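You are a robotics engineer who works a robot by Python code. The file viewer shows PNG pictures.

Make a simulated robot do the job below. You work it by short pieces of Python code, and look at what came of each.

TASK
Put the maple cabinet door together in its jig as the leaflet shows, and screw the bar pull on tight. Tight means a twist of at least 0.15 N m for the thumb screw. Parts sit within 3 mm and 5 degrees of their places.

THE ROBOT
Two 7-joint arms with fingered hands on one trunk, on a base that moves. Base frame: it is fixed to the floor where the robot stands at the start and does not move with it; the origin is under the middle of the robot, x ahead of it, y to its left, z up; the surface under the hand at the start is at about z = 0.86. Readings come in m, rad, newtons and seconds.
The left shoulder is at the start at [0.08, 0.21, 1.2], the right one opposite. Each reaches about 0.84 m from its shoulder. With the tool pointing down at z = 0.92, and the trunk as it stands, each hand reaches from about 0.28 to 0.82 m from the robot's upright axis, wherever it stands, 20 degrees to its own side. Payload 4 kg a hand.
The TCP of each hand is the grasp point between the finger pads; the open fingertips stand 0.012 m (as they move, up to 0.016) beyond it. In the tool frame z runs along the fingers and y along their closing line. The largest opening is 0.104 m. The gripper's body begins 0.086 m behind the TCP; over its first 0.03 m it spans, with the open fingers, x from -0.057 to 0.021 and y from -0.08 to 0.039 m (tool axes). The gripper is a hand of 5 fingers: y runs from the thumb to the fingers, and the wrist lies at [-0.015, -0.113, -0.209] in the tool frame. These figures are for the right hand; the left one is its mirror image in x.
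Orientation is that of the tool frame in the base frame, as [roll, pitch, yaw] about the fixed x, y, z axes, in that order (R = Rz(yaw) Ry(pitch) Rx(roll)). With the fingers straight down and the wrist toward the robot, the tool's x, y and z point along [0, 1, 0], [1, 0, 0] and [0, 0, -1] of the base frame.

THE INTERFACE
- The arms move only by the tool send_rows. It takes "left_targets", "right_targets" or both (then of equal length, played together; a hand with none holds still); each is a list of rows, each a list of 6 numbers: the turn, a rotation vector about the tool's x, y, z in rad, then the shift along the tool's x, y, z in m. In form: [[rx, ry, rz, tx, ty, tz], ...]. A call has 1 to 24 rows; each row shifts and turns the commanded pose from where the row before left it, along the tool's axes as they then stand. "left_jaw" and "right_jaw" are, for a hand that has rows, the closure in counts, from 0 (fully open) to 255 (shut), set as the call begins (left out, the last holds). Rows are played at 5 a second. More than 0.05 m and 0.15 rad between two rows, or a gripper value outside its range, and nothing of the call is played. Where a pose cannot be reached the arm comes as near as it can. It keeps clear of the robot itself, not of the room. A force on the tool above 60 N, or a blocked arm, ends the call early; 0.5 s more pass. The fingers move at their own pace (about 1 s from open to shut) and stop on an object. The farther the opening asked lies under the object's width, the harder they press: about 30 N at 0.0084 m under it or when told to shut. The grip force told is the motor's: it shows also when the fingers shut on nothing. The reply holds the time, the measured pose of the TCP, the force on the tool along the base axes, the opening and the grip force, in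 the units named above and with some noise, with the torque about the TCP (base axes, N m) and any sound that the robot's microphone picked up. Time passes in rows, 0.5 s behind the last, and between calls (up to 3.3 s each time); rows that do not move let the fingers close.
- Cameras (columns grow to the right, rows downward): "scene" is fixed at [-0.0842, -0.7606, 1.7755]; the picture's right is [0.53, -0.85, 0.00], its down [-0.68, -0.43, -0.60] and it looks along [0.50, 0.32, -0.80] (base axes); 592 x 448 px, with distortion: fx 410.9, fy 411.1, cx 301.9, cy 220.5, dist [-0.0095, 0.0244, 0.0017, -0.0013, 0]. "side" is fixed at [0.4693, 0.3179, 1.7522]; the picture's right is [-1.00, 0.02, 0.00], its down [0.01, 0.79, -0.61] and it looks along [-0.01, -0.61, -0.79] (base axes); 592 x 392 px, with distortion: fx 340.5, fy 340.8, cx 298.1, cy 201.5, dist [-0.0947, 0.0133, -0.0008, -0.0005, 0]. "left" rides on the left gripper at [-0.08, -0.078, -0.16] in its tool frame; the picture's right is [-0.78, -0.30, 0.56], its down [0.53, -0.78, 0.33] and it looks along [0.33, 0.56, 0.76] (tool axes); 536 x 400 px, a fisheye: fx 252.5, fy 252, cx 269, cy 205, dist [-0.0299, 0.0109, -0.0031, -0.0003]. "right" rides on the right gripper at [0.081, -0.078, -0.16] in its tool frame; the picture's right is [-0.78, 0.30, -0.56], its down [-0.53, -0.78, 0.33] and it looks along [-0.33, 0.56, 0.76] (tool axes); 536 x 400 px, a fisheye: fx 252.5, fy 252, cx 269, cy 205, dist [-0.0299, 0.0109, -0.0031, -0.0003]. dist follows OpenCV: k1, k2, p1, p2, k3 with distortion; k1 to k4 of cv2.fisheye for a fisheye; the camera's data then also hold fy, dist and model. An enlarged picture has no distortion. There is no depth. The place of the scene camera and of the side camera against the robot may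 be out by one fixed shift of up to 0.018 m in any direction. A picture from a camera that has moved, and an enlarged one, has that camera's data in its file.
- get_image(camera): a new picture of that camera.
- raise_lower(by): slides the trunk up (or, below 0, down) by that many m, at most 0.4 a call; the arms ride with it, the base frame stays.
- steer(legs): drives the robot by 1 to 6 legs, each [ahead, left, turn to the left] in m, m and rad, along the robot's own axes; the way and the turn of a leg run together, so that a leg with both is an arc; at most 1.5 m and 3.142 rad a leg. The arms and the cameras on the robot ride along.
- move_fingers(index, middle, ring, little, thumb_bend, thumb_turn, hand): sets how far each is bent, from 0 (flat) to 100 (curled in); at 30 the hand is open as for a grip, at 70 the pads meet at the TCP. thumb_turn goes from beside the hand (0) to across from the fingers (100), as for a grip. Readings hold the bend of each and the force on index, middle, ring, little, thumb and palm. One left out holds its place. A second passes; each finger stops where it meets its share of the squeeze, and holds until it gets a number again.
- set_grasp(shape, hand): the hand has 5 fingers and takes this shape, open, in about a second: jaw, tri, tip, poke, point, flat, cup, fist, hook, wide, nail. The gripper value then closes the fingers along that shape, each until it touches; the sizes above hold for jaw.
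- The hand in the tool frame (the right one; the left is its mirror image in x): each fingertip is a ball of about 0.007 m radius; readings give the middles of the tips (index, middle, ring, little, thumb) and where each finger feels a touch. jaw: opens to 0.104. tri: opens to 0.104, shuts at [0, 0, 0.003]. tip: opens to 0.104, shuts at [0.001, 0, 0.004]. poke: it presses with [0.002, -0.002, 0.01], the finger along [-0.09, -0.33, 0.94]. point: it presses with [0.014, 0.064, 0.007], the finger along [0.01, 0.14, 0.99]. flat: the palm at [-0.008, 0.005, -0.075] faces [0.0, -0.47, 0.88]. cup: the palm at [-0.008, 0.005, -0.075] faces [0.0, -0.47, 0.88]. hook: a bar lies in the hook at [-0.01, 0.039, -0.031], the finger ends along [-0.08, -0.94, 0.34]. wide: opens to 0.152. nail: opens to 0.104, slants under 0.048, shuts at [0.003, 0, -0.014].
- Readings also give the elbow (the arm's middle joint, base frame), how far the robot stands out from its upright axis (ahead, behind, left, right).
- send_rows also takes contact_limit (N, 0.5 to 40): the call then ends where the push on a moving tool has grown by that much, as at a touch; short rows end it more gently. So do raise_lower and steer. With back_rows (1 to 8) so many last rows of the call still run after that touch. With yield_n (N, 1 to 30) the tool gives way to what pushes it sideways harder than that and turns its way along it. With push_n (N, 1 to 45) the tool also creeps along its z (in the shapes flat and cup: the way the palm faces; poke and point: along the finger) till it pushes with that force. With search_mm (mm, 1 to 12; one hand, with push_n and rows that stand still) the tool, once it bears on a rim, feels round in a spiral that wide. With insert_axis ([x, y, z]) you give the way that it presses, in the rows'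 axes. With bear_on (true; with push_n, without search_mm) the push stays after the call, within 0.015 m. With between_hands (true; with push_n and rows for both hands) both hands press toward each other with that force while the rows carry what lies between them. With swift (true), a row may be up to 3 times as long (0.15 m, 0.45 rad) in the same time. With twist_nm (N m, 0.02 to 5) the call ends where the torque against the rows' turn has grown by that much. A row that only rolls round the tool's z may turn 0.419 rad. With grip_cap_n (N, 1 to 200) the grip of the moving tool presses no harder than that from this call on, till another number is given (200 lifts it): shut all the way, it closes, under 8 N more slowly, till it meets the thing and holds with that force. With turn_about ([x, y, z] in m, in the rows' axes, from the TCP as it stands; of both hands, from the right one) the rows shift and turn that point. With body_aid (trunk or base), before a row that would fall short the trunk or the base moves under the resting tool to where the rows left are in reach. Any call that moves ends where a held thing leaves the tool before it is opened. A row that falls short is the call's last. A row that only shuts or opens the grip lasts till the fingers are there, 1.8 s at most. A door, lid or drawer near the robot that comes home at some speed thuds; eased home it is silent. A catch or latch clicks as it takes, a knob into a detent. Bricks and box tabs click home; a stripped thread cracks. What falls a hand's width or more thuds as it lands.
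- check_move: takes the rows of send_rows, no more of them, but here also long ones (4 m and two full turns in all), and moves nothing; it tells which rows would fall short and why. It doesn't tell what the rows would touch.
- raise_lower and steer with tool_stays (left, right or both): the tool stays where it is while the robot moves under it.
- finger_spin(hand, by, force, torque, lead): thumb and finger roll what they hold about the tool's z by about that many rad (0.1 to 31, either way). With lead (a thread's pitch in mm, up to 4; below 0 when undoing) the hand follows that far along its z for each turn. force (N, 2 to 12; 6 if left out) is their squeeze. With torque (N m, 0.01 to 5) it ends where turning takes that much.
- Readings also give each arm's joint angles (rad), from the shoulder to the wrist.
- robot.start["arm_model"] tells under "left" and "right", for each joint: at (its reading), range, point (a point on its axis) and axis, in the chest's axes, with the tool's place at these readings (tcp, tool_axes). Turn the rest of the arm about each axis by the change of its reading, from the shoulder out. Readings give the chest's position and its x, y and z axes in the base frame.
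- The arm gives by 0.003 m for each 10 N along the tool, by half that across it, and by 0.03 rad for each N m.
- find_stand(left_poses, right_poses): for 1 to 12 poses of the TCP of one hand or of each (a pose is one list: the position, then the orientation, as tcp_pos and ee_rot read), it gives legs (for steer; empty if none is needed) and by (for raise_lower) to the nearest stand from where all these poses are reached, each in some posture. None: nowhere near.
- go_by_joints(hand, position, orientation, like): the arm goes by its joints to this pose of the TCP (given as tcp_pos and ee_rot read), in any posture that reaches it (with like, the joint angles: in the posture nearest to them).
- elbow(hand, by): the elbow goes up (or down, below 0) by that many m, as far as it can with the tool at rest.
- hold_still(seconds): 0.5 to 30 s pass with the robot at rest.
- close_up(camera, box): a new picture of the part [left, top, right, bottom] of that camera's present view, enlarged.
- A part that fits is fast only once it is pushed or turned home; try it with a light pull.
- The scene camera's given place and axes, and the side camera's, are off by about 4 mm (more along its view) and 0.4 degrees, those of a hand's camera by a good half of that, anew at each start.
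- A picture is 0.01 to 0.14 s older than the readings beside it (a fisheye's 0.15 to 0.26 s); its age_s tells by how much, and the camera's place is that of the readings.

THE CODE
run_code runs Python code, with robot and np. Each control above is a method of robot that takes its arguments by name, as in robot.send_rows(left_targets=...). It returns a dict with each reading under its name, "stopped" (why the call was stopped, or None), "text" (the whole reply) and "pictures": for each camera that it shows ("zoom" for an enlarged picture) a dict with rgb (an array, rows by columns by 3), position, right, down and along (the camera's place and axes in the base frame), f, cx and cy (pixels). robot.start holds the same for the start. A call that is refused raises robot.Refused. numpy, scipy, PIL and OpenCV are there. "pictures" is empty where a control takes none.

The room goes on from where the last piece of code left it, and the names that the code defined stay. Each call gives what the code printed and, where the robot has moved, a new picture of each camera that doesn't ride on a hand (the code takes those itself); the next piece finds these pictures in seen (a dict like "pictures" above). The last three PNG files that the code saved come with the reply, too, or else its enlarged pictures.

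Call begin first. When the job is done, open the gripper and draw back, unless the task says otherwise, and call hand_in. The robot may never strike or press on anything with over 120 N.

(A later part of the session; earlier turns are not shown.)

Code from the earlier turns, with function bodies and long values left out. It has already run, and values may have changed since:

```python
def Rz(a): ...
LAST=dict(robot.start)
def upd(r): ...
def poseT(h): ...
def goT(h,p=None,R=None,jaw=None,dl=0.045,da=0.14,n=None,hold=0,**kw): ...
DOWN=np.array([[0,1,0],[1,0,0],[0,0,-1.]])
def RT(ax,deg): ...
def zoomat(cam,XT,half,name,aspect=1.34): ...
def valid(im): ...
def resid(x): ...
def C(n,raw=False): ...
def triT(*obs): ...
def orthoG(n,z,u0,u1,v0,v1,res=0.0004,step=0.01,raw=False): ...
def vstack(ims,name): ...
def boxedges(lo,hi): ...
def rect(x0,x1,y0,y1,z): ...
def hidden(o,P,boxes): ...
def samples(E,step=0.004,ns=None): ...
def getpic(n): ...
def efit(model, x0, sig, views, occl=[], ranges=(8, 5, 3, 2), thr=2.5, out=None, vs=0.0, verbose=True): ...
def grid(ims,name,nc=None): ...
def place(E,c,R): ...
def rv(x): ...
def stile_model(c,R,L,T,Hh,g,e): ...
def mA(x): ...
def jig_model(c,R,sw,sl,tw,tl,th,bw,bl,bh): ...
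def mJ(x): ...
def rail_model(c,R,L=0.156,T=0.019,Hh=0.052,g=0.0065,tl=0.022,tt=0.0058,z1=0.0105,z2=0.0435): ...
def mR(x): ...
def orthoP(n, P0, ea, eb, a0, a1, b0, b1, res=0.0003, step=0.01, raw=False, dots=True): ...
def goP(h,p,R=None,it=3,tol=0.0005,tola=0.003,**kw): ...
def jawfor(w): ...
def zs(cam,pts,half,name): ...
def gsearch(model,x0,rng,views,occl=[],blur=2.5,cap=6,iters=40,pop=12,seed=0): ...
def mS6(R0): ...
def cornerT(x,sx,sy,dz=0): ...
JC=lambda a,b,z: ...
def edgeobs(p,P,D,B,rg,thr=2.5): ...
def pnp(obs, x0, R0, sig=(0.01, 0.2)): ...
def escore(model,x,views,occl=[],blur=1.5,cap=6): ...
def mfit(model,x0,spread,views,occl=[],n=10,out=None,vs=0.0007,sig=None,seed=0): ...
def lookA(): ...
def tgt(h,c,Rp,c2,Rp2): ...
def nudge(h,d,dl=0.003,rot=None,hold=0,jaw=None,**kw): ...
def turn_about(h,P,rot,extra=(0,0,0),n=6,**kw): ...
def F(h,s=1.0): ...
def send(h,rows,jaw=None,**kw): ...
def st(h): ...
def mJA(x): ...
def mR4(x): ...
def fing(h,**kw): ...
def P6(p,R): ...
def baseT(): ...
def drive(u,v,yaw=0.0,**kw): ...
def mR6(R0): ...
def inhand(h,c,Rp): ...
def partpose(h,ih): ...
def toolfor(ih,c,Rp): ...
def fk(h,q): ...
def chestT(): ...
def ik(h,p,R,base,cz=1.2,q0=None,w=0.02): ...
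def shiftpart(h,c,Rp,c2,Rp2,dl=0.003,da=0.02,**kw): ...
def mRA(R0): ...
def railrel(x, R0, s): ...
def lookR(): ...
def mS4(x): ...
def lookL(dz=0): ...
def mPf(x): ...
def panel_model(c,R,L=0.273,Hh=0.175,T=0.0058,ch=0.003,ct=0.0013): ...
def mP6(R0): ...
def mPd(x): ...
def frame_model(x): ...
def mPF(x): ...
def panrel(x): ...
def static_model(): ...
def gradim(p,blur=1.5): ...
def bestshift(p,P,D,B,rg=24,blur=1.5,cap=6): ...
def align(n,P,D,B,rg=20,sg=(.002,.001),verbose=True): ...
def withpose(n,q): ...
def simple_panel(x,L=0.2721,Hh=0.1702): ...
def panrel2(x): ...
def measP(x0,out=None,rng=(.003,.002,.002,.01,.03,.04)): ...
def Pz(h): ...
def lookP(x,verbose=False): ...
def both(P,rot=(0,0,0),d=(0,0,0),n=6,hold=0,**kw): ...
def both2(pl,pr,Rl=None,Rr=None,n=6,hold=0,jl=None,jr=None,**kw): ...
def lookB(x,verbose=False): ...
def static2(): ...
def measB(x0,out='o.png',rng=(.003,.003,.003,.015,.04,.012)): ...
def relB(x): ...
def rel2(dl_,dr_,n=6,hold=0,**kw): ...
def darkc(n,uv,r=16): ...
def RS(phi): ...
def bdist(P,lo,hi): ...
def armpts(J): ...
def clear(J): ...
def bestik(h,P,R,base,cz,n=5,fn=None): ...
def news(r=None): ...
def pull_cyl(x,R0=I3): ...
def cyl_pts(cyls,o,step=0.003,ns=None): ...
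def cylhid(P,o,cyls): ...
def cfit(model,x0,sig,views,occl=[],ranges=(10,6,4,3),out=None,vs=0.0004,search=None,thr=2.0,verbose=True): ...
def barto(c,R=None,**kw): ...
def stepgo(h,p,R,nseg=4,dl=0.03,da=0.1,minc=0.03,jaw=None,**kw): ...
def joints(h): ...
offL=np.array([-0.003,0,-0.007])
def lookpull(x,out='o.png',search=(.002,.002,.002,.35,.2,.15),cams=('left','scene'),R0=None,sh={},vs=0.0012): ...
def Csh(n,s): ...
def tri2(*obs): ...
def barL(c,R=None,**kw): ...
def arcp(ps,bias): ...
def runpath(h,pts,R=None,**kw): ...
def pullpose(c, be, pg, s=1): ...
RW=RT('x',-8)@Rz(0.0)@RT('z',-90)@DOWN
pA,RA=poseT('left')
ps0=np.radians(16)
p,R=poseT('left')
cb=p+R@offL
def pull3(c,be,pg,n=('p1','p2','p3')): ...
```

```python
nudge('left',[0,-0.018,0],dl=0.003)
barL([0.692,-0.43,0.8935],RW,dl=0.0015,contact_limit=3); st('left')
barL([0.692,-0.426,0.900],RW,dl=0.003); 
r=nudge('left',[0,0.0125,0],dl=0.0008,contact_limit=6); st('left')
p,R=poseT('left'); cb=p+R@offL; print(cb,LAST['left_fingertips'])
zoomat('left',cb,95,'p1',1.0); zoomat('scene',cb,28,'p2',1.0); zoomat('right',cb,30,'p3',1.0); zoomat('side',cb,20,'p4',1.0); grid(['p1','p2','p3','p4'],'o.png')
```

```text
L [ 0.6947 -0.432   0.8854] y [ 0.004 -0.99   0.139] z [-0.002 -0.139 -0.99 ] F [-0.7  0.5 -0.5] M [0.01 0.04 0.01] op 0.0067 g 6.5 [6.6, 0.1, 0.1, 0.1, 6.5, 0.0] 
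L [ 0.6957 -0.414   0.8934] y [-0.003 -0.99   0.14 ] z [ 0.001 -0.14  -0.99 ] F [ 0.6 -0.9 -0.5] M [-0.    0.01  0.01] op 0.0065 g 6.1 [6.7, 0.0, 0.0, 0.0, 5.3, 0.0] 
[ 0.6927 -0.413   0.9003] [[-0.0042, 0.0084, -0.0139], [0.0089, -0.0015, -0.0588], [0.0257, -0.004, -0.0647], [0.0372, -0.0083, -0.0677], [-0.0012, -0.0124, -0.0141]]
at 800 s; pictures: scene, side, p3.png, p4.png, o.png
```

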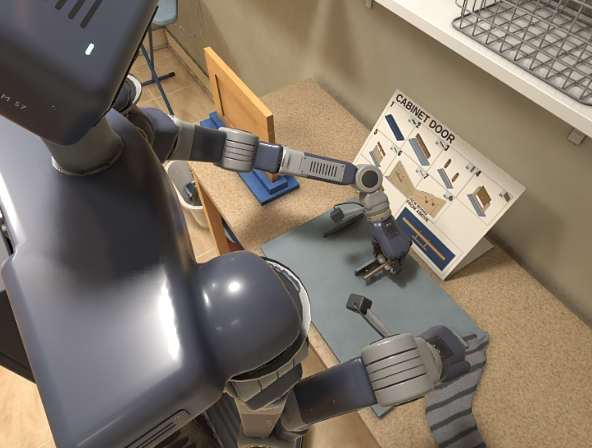

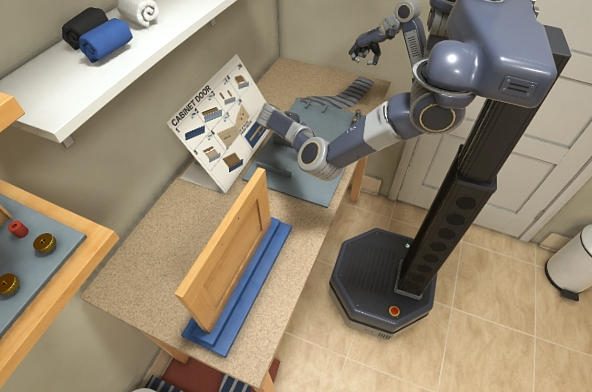

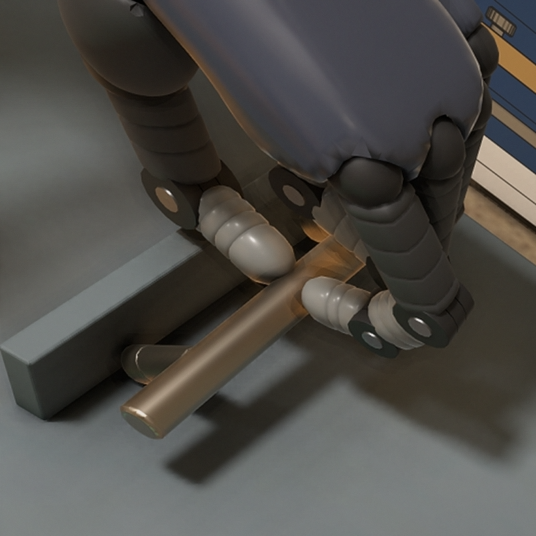

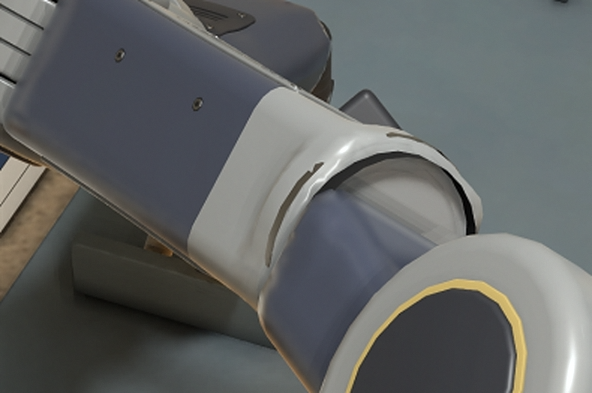

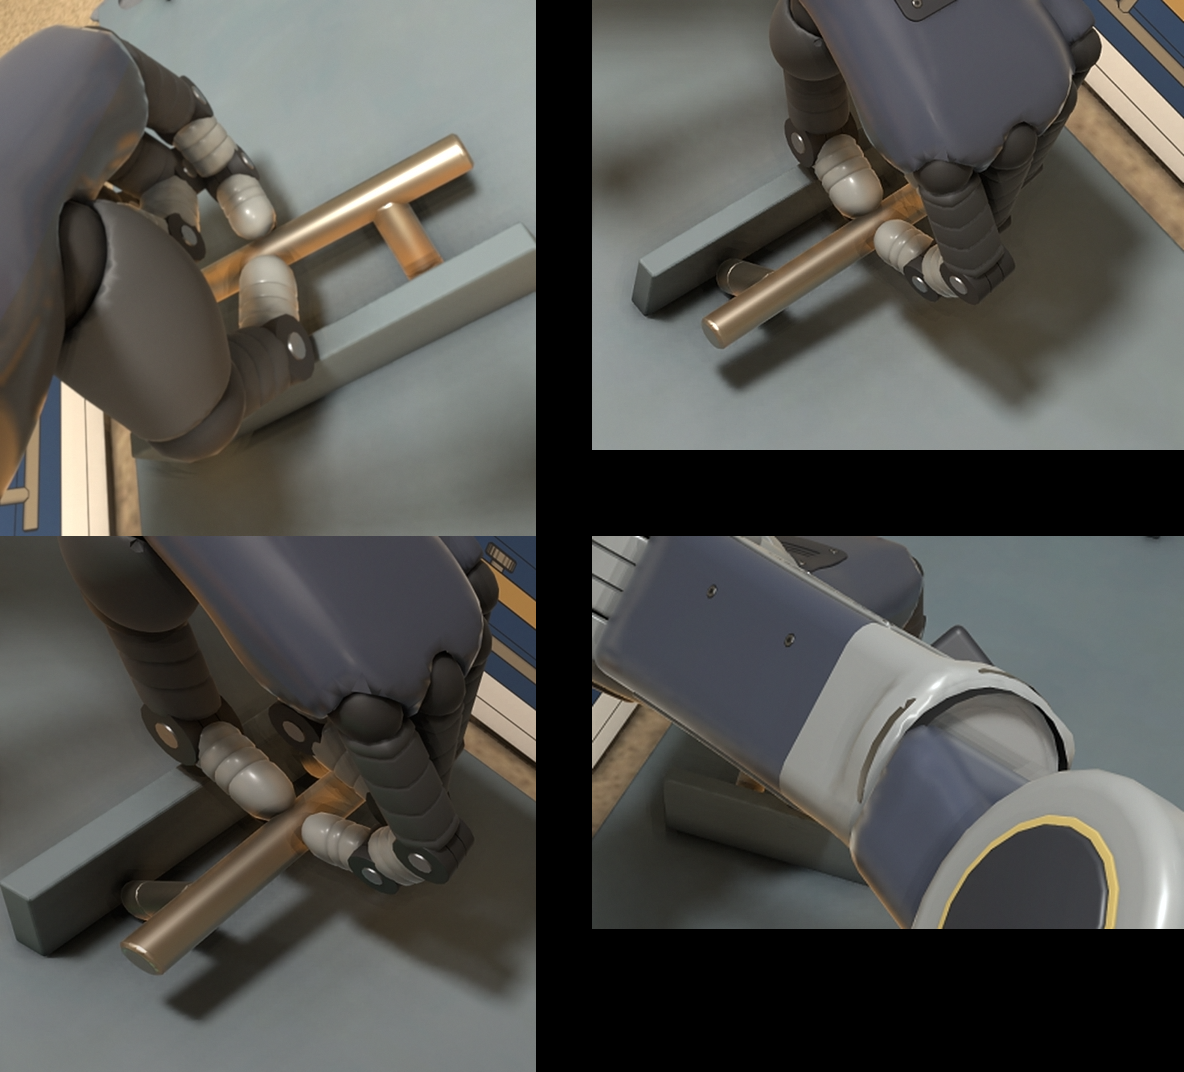

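```python
p,R=poseT('left'); pts=[]
for d in np.radians(np.linspace(49,88,14)):
    c=np.array([0.6927,-0.387-(0.0324*np.cos(d)+0.0054*np.sin(d))+0.0003,0.8716+0.0324*np.sin(d)+0.0054*np.cos(d)+0.0015]); pts.append(c-R@offL)
runpath('left',pts,contact_limit=5); st('left')
p,R=poseT('left'); cb=p+R@offL; print(cb,LAST['left_fingertips'])
zoomat('left',cb,95,'p1',1.0); zoomat('scene',cb,28,'p2',1.0); zoomat('right',cb,30,'p3',1.0); zoomat('side',cb,20,'p4',1.0); grid(['p1','p2','p3','p4'],'o.png')
```

```text
>> stopped in row 13 (left hand): the held thing left the tool; the commanded pose is now the measured one
L [ 0.6946 -0.3982  0.8988] y [-0.003 -0.99   0.14 ] z [ 0.001 -0.14  -0.99 ] F [ 0.3 -0.3  0.3] M [-0.03 -0.    0.  ] op 0.0 g 0.1 [0.0, 0.0, 0.1, 0.0, 0.1, 0.0] STOP
[ 0.6916 -0.3972  0.9057] [[-0.0048, 0.0033, -0.0175], [0.0089, -0.0015, -0.0588], [0.0257, -0.004, -0.0647], [0.0362, -0.0086, -0.0668], [-0.0014, -0.0091, -0.0163]]
at 803 s; pictures: scene, side, p3.png, p4.png, o.png
```

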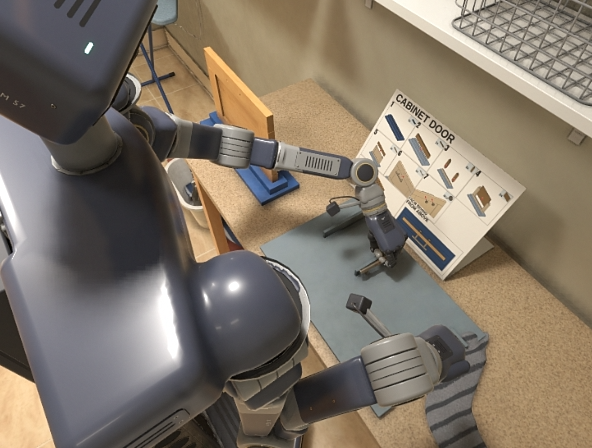

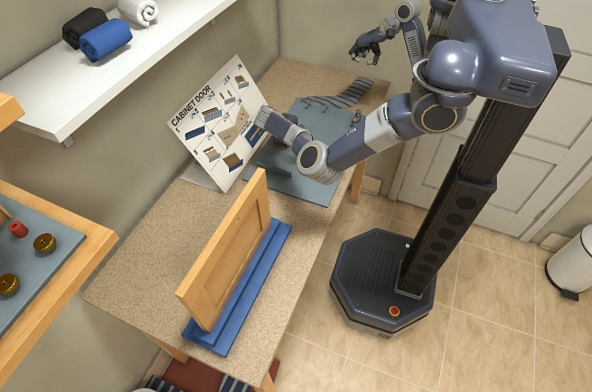

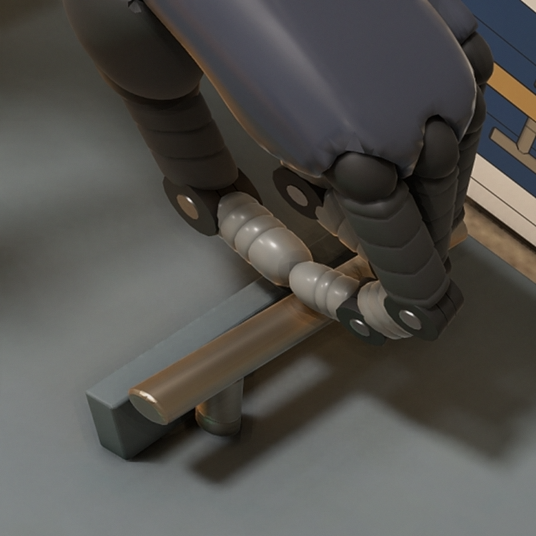

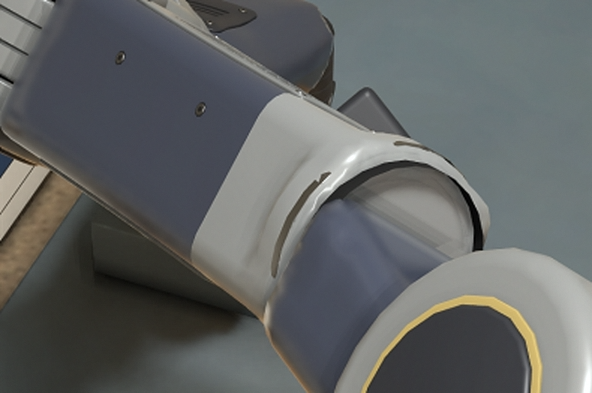

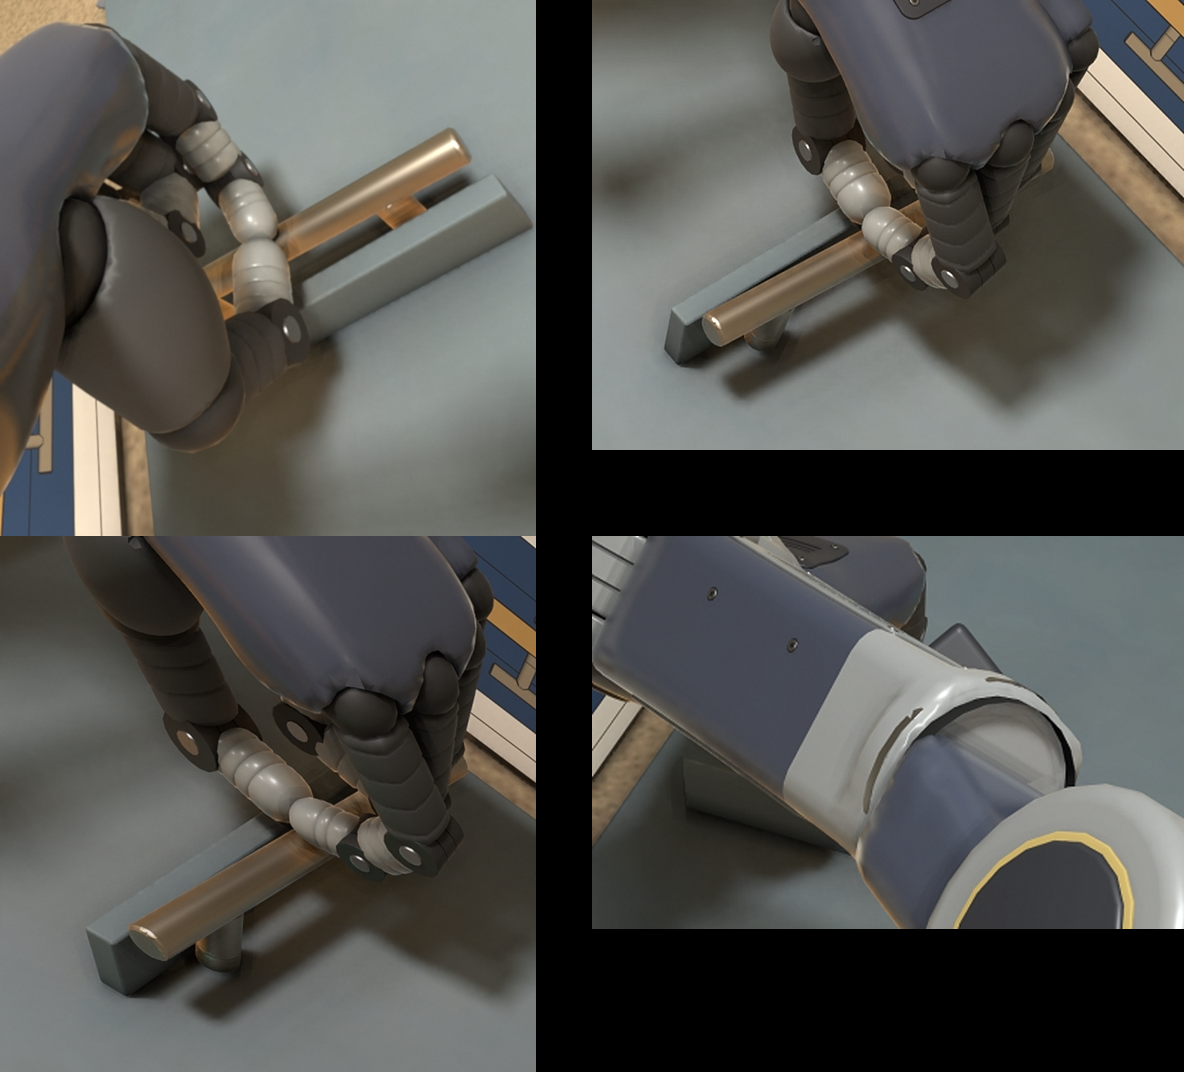

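```python
nudge('left',[0,0,0.05],dl=0.006)
upd(robot.set_grasp(shape='tri',hand='left'))
RT22=RT('x',22)@RT('z',-90)@DOWN; print(RT22.round(2))
goT('left',[0.69,-0.405,0.955],RT22,dl=0.01,da=0.08,jaw=185,grip_cap_n=12); st('left'); print(LAST['left_fingertips'],LAST['left_opening'],clear(joints('left')))
RPs=np.c_[[0,0,-1.],[-1.,0,0],[0,1.,0]]; print(np.linalg.det(RPs))
xs=lookpull(np.array([0.691,-0.3965,0.904,0,0,0]),search=(.003,.003,.001,.1,.01,.06),cams=('left','scene','right'),R0=RPs,sh={'scene':[0,-0.0022,0],'right':[0,-0.0022,0]},vs=0.0008)
```

```text
[[ 1.    0.    0.  ]
 [ 0.   -0.93  0.37]
 [ 0.   -0.37 -0.93]]
L [ 0.6913 -0.4047  0.9555] y [ 0.003 -0.928 -0.372] z [ 0.003  0.372 -0.928] F [-0.4  0.9  0.3] M [ 0.04 -0.    0.01] op 0.0295 g 0.0 [0.1, 0.1, 0.0, 0.0, 0.0, 0.0] 
[[-0.009, 0.0214, 0.0038], [0.0097, 0.0212, 0.0034], [0.0254, -0.007, -0.0552], [0.0362, -0.0083, -0.0622], [0.0006, -0.0218, 0.0024]] 0.0295 (np.float64(0.08561998587750419), 'door')
1.0
n 344 med 0.29 x [ 0.6921 -0.3943  0.9059 -0.0244  0.0034 -0.0263]
at 809 s; pictures: scene, side, p_scene.png, p_right.png, o.png
```

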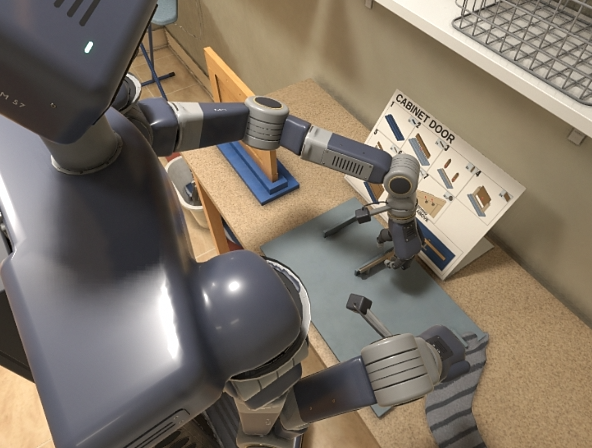

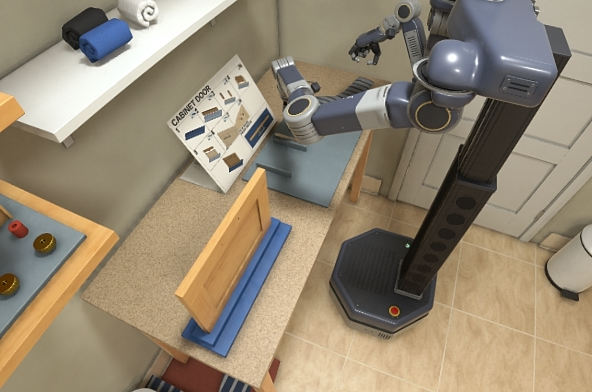

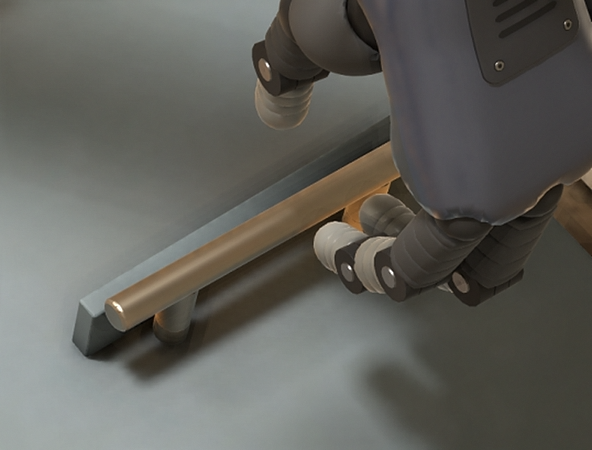

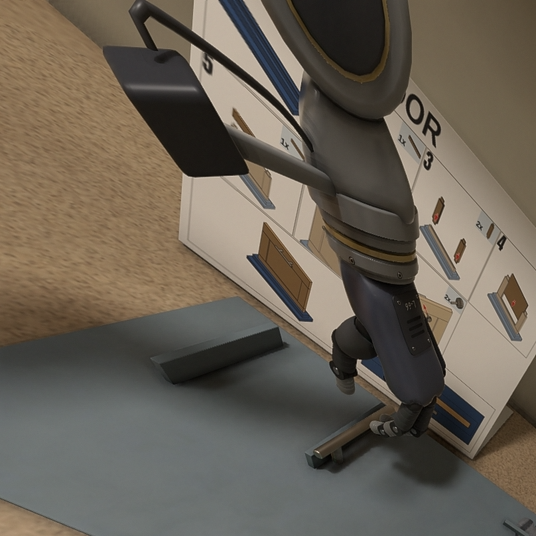

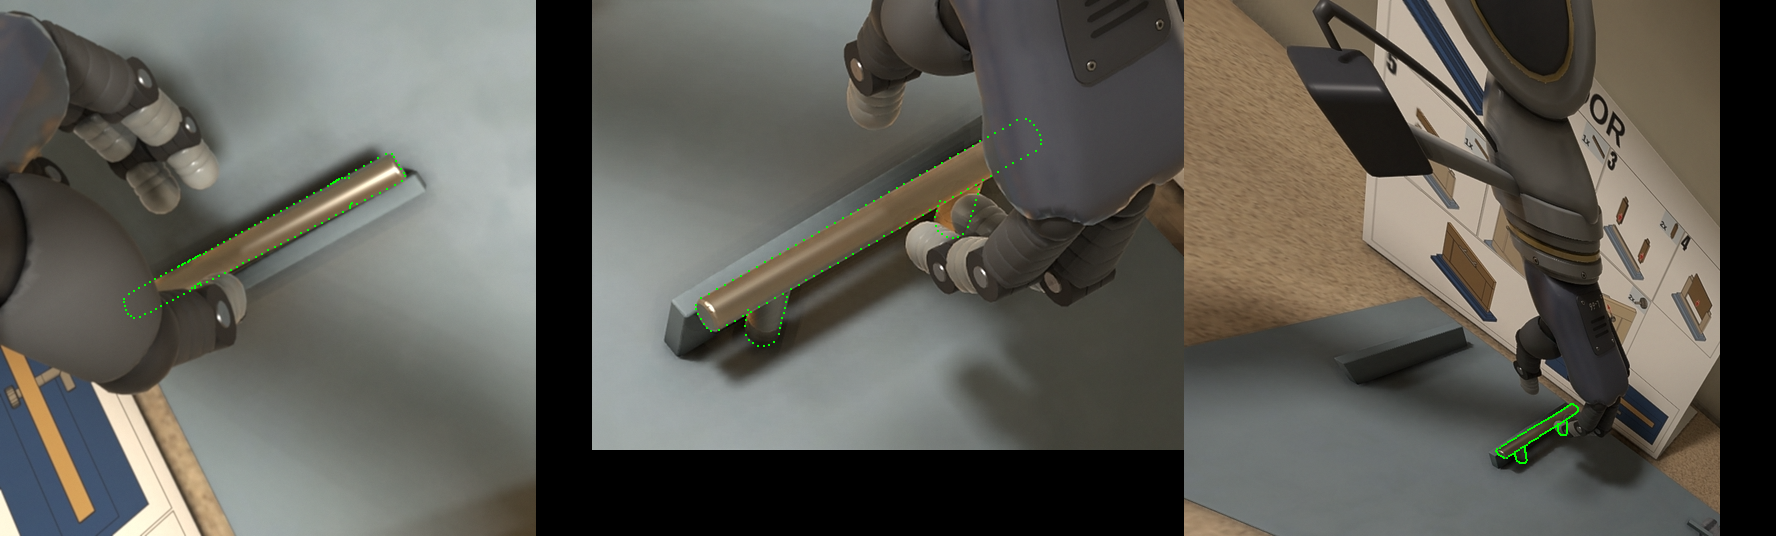

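```python
RG=Rz(-0.026)@RT22; cbar=np.array([0.692,-0.3945,0.9046]); offL=np.array([0,0,0.0028])
barL(cbar-RG[:,2]*0.025,RG,dl=0.01)
goP('left',cbar-RG@offL,RG,dl=0.004,contact_limit=2,it=2,tol=0.0007); st('left')
zoomat('left',cbar,95,'p0',1.0)
send('left',[[0.]*6]*5,255,grip_cap_n=12); st('left'); print(LAST['left_fingertips'],LAST['left_touch'])
fing('left',little=100)
zoomat('left',cbar,95,'p1',1.0)
nudge('left',[0,0,0.005],dl=0.002,hold=3); st('left'); print(LAST['left_fingertips'],LAST['left_touch'])
zoomat('left',cbar,95,'p2',1.0); zoomat('scene',cbar,28,'p3',1.0); grid(['p0','p1','p2','p3'],'o.png')
```

```text
L [ 0.6932 -0.3951  0.9067] y [-0.029 -0.928 -0.371] z [ 0.009  0.37  -0.929] F [-0.2  1.   1.5] M [-0.03 -0.03  0.  ] op 0.03 g 0.1 [0.0, 0.1, 0.0, 0.0, 0.1, 0.0] 
L [ 0.6926 -0.3955  0.9081] y [-0.027 -0.928 -0.371] z [ 0.009  0.37  -0.929] F [ 0.9 -1.1  1. ] M [-0.03 -0.05  0.  ] op 0.0066 g 11.8 [6.8, 4.2, 0.1, 0.0, 9.6, 0.0] 
[[-0.0087, 0.0078, 0.0039], [0.0086, 0.0071, 0.003], [0.0256, -0.0073, -0.0621], [0.0355, -0.0079, -0.0676], [0.0001, -0.013, 0.0018]] [[-0.0088, 0.0033, 0.0052], [0.0094, 0.0019, 0.0041], None, None, [0.0001, -0.0081, 0.0035]]
[69.0, 70.0, 100.0, 100.0, 65.0, 100.0] [[-0.0087, 0.0078, 0.0039], [0.0094, 0.0059, 0.0022], [0.0242, -0.0056, -0.064], [0.0348, -0.0091, -0.0671], [0.0001, -0.013, 0.0018]] [6.3, 4.9, 0.0, 0.0, 9.5, 0.1] 0.007 10.2
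L [ 0.6938 -0.3983  0.9137] y [-0.027 -0.928 -0.371] z [ 0.01   0.37  -0.929] F [ 0.3 -2.7  4.3] M [-0.   -0.01 -0.01] op 0.0 g 3.7 [0.0, 2.1, 0.0, 0.0, 5.8, 0.0] 
[[-0.0093, 0.002, 0.003], [0.009, 0.0042, 0.0033], [0.0242, -0.0056, -0.064], [0.0367, -0.01, -0.0676], [0.0, -0.0057, 0.0009]] [None, [0.0047, 0.0012, 0.0091], None, None, [0.002, -0.0054, 0.0061]]
at 817 s; pictures: scene, side, p2.png, p3.png, o.png
```

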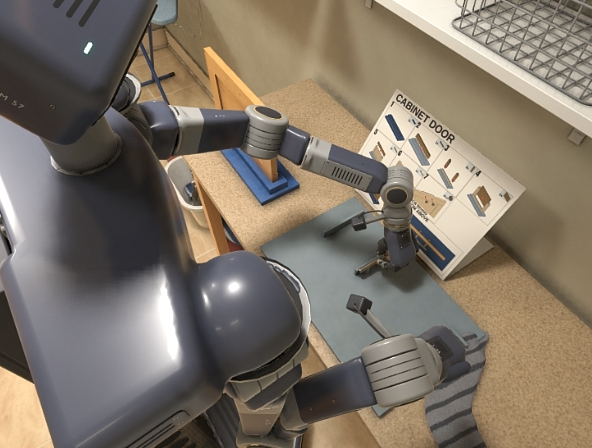

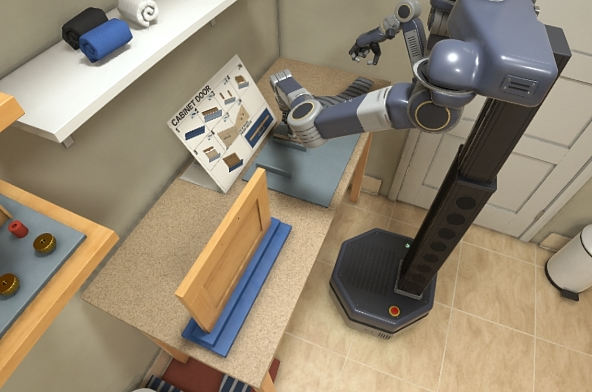

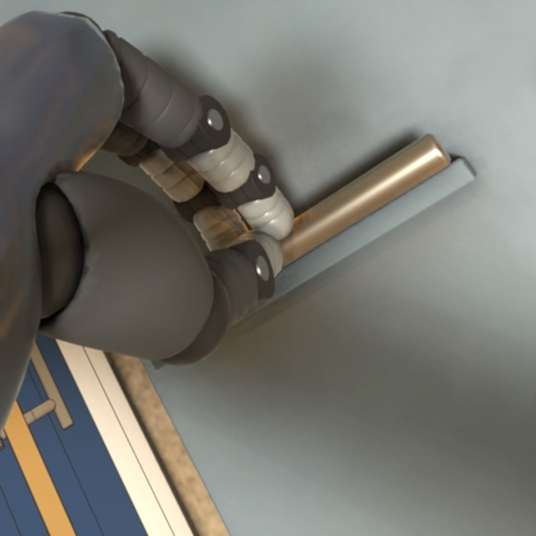

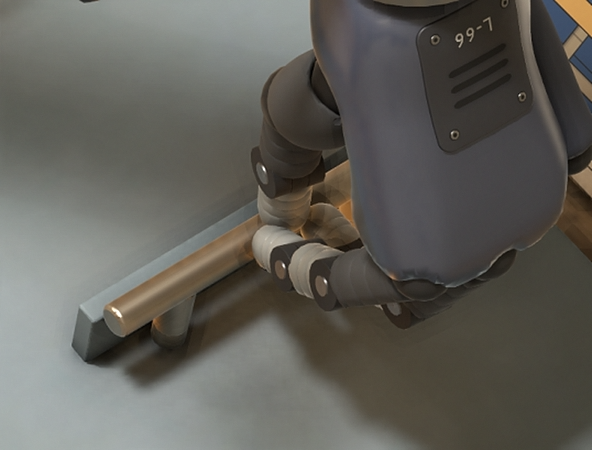

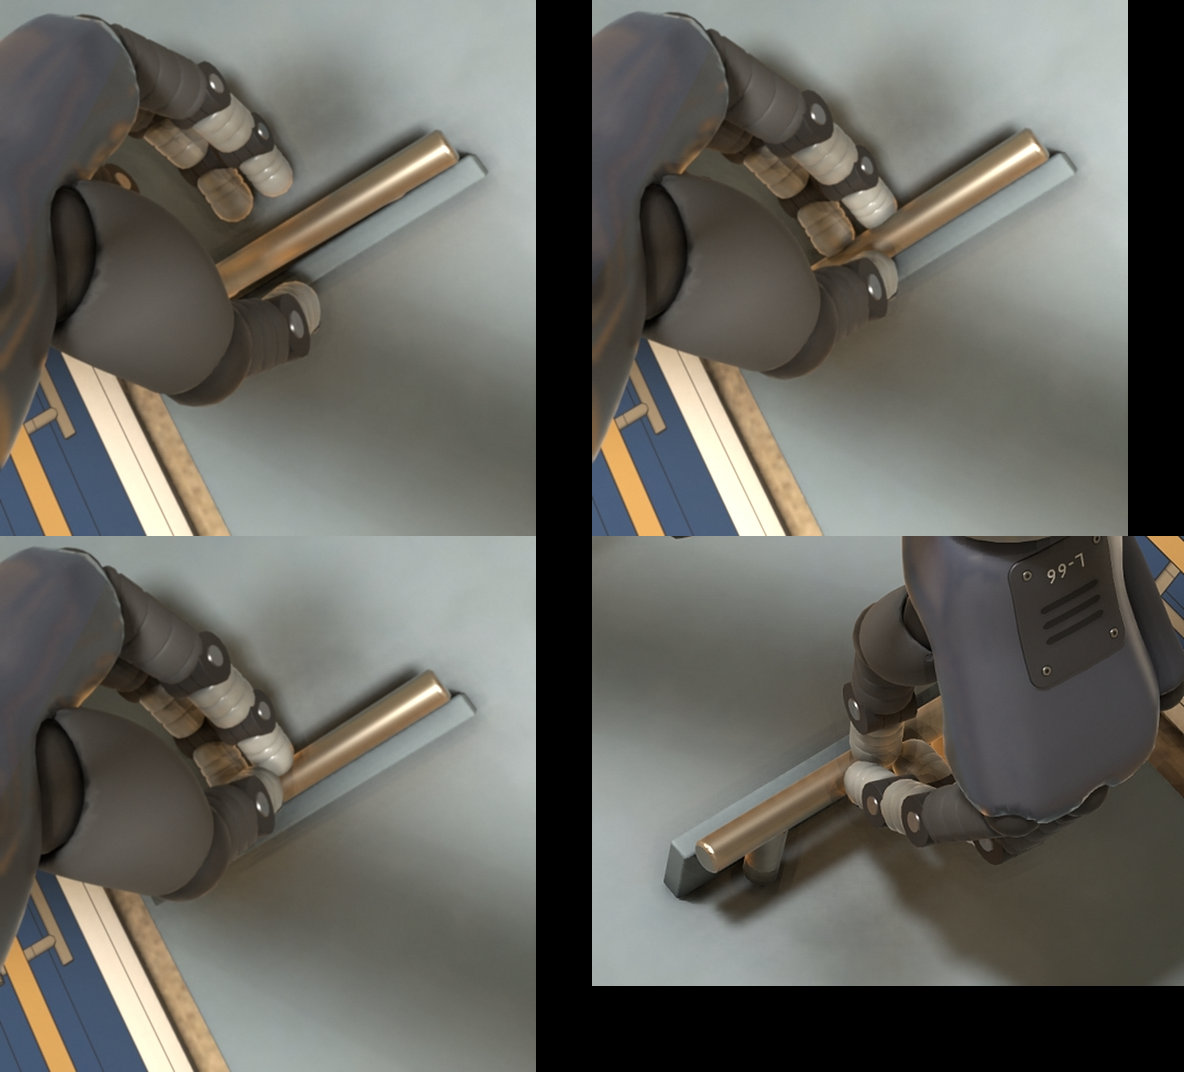

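```python
nudge('left',[0,0,0.008],dl=0.002); st('left')
send('left',[[0.]*6]*4,185); barL(cbar-RG[:,2]*0.022,RG,dl=0.006)
xs=lookpull(xs,search=(.003,.003,.001,.1,.01,.06),cams=('left','scene'),R0=RPs,sh={'scene':[0,-0.0022,-0.0015]},vs=0.0008)
```

```text
>> stopped in row 3 (left hand): the held thing left the tool; the commanded pose is now the measured one
L [ 0.6934 -0.3967  0.9151] y [-0.025 -0.928 -0.371] z [ 0.011  0.37  -0.929] F [ 1.1 -0.5  0.6] M [-0.01  0.02  0.02] op 0.0 g 0.0 [0.0, 0.0, 0.1, 0.1, 0.0, 0.0] STOP
n 184 med 0.3 x [ 0.6923 -0.3908  0.9057 -0.0301  0.0055  0.0045]
at 821 s; pictures: scene, side, p_left.png, p_scene.png, o.png
```

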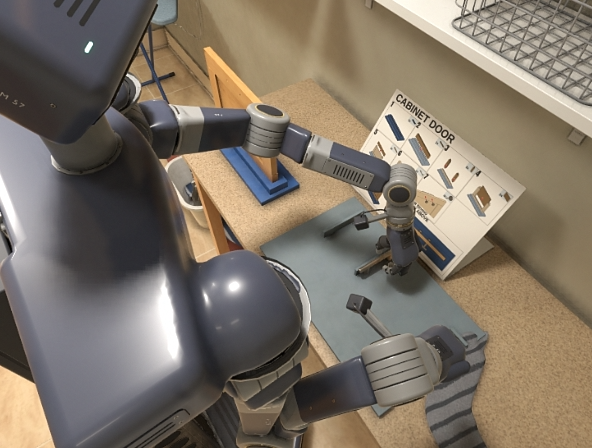

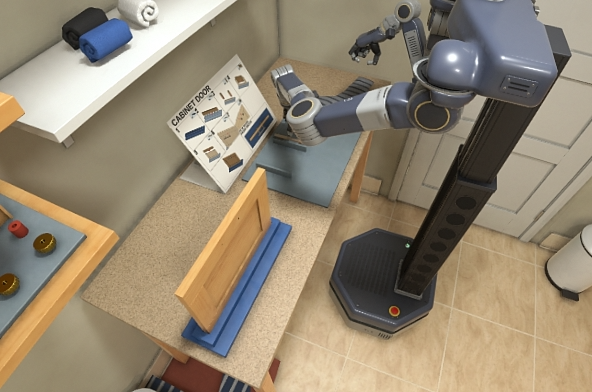

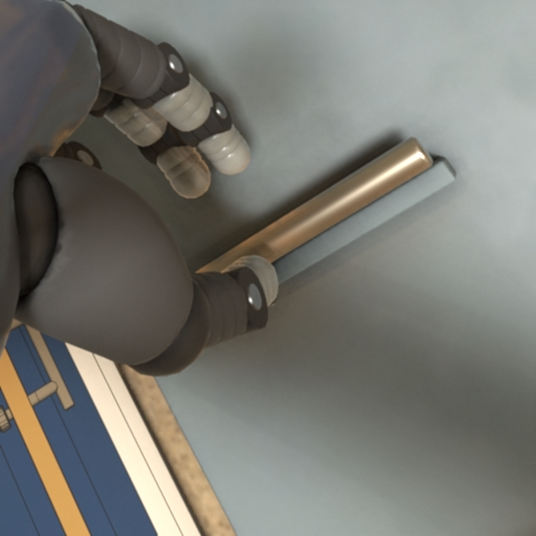

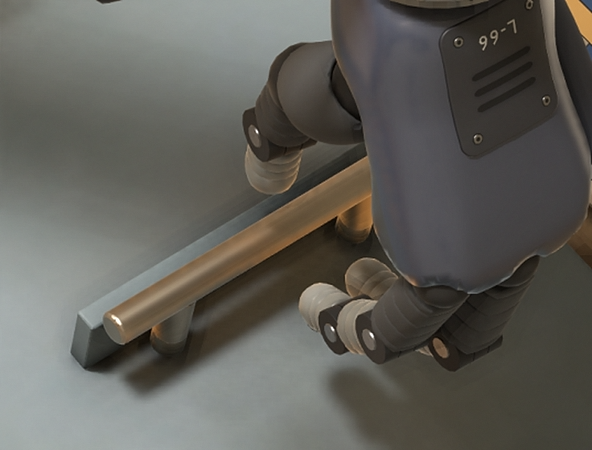

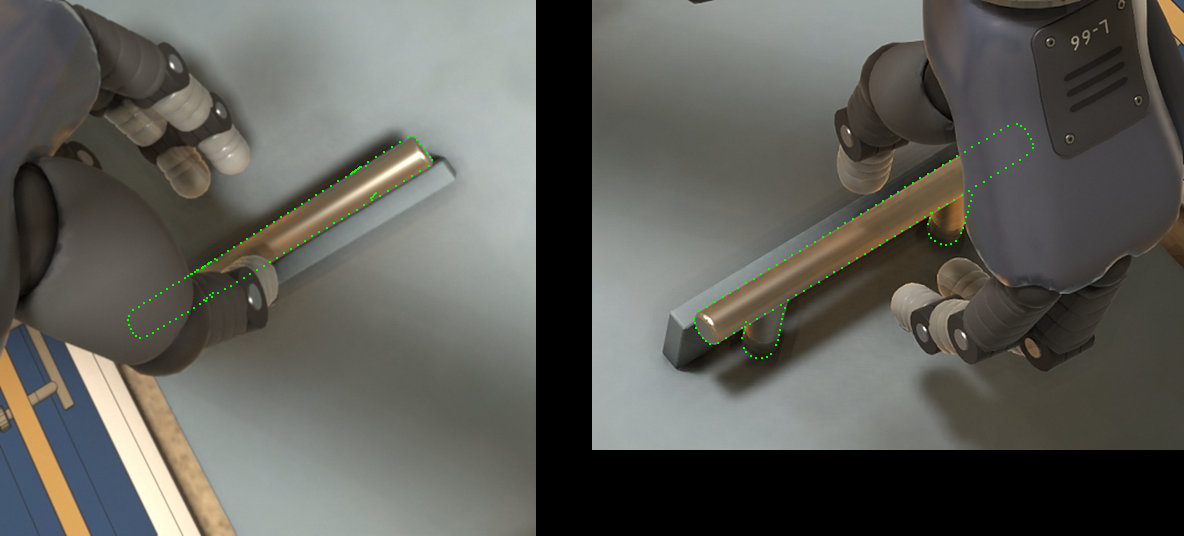

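```python
RG=RT22; cbar=np.array([0.692,-0.3912,0.9033]); offL=np.array([0,0,0.0024])
def touchinfo(h,idx=(0,1,4)):
    T_=np.array(LAST[h+'_fingertips']); t=LAST.get(h+'_touch'); o=[]
    for i in idx:
        if t and t[i] is not None:
            d=np.array(t[i])-T_[i]; o.append('%d: tip %s d %s ang %.0f'%(i,(T_[i]*1000).round(1),(d*1000).round(1),np.degrees(np.arctan2(d[2],abs(d[1])))))
    print(' | '.join(o),LAST[h+'_finger forces'])
goP('left',cbar-RG@offL,RG,dl=0.004,contact_limit=2,it=3,tol=0.0007); st('left')
send('left',[[0.]*6]*5,255,grip_cap_n=10); st('left'); touchinfo('left')
upd(robot.move_fingers(hand='left',little=100)); touchinfo('left'); F('left',1); touchinfo('left'); st('left')
```

```text
L [ 0.6906 -0.3914  0.905 ] y [ 0.    -0.927 -0.376] z [ 0.003  0.376 -0.927] F [-0.  -0.2 -0.2] M [-0.03 -0.01  0.  ] op 0.0287 g 0.2 [0.1, 0.0, 0.0, 0.1, 0.0, 0.0] 
L [ 0.6907 -0.3911  0.9052] y [ 0.    -0.927 -0.374] z [ 0.001  0.374 -0.927] F [ 0.8 -1.5 -0.4] M [-0.01 -0.03 -0.01] op 0.0077 g 10.1 [6.1, 4.3, 0.1, 0.0, 8.0, 0.1] 
0: tip [-8.7  9.6  4.1] d [-0.7 -5.4  0. ] ang 0 | 1: tip [9.2 9.2 4.1] d [ 0.2 -5.1  0.2] ang 2 | 4: tip [  0.3 -11.1   1.6] d [-0.2  3.6  0. ] ang 0 [6.1, 4.3, 0.1, 0.0, 8.0, 0.1]
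0: tip [-10.1   8.9   4.9] d [ 0.2 -5.3 -2.1] ang -22 | 1: tip [9.2 9.2 4.1] d [-0.4 -4.7 -1.6] ang -19 | 4: tip [  0.3 -11.1   1.6] d [0.  4.4 0.2] ang 3 [5.8, 4.5, 0.1, 0.1, 8.2, 0.0]
0: tip [-10.1   8.9   4.9] d [ 0.3 -5.9 -1.7] ang -16 | 1: tip [9.2 9.2 4.1] d [-0.5 -5.2 -0.1] ang -1 | 4: tip [  0.3 -11.1   1.6] d [ 0.3  3.7 -0.2] ang -3 [5.8, 4.3, 0.0, 0.0, 8.2, 0.1]
L [ 0.6908 -0.3909  0.9052] y [ 0.002 -0.926 -0.377] z [ 0.002  0.377 -0.926] F [-0.4 -1.6  0.9] M [0.01 0.03 0.02] op 0.0079 g 9.4 [5.8, 4.3, 0.0, 0.0, 8.2, 0.1]
at 828 s; pictures: scene, side
```

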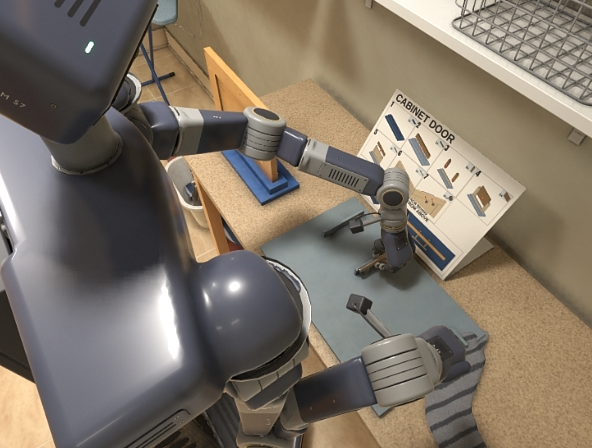

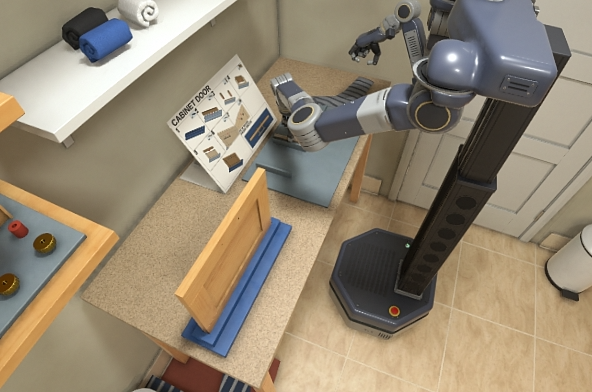

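```python
nudge('left',[0,-0.002,0.005],dl=0.0015,hold=3); st('left'); touchinfo('left')
zoomat('left',cbar,95,'p1',1.0)
if not LAST['stopped'] and LAST['left_opening']>0.005:
    nudge('left',[0,-0.02,0.003],dl=0.004,hold=3); st('left'); touchinfo('left'); F('left',3); touchinfo('left')
p,R=poseT('left'); cb=p+R@offL
xs=lookpull(np.r_[cb,0,0,0],search=(.003,.003,.002,.3,.15,.15),cams=('left','scene'),R0=RPs,sh={'scene':[0,-0.0015,-0.0025]},vs=0.0008)
```

```text
L [ 0.6922 -0.3922  0.9088] y [-0.001 -0.926 -0.377] z [ 0.001  0.377 -0.926] F [-0.3  0.3 -1.3] M [ 0.02  0.03 -0.03] op 0.0078 g 9.1 [4.8, 4.1, 0.0, 0.1, 8.4, 0.0] 
0: tip [-9.3  7.1  4. ] d [ 0.  -3.1 -1.1] ang -20 | 1: tip [9.2 9.2 4.1] d [-0.3 -5.4 -1. ] ang -10 | 4: tip [ -0.2 -12.8   1.8] d [ 0.7  5.1 -0.3] ang -3 [4.8, 4.1, 0.0, 0.1, 8.4, 0.0]
L [ 0.6909 -0.4125  0.9128] y [-0.001 -0.926 -0.377] z [ 0.001  0.377 -0.926] F [-0.2 -0.4 -0.9] M [-0.01 -0.03  0.  ] op 0.0078 g 9.4 [4.9, 4.1, 0.0, 0.0, 8.5, 0.0] 
0: tip [-9.3  7.1  4. ] d [ 0.2 -2.7 -1.2] ang -24 | 1: tip [9.2 9.2 4.1] d [ 0.3 -5.7 -0.4] ang -4 | 4: tip [ -0.2 -12.8   1.8] d [-0.2  5.5  0.1] ang 1 [4.9, 4.1, 0.0, 0.0, 8.5, 0.0]
0: tip [-9.3  7.1  4. ] d [ 1.3 -2.9  0.1] ang 2 | 1: tip [9.2 9.2 4.1] d [-0.2 -5.2  0.6] ang 7 | 4: tip [ -0.2 -12.8   1.8] d [0.  5.9 0.4] ang 4 [4.8, 4.1, 0.0, 0.0, 8.5, 0.0]
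n 155 med 0.31 x [ 0.6928 -0.4116  0.9127 -0.0113  0.043  -0.003 ]
at 835 s; pictures: scene, side, p_left.png, p_scene.png, o.png
```

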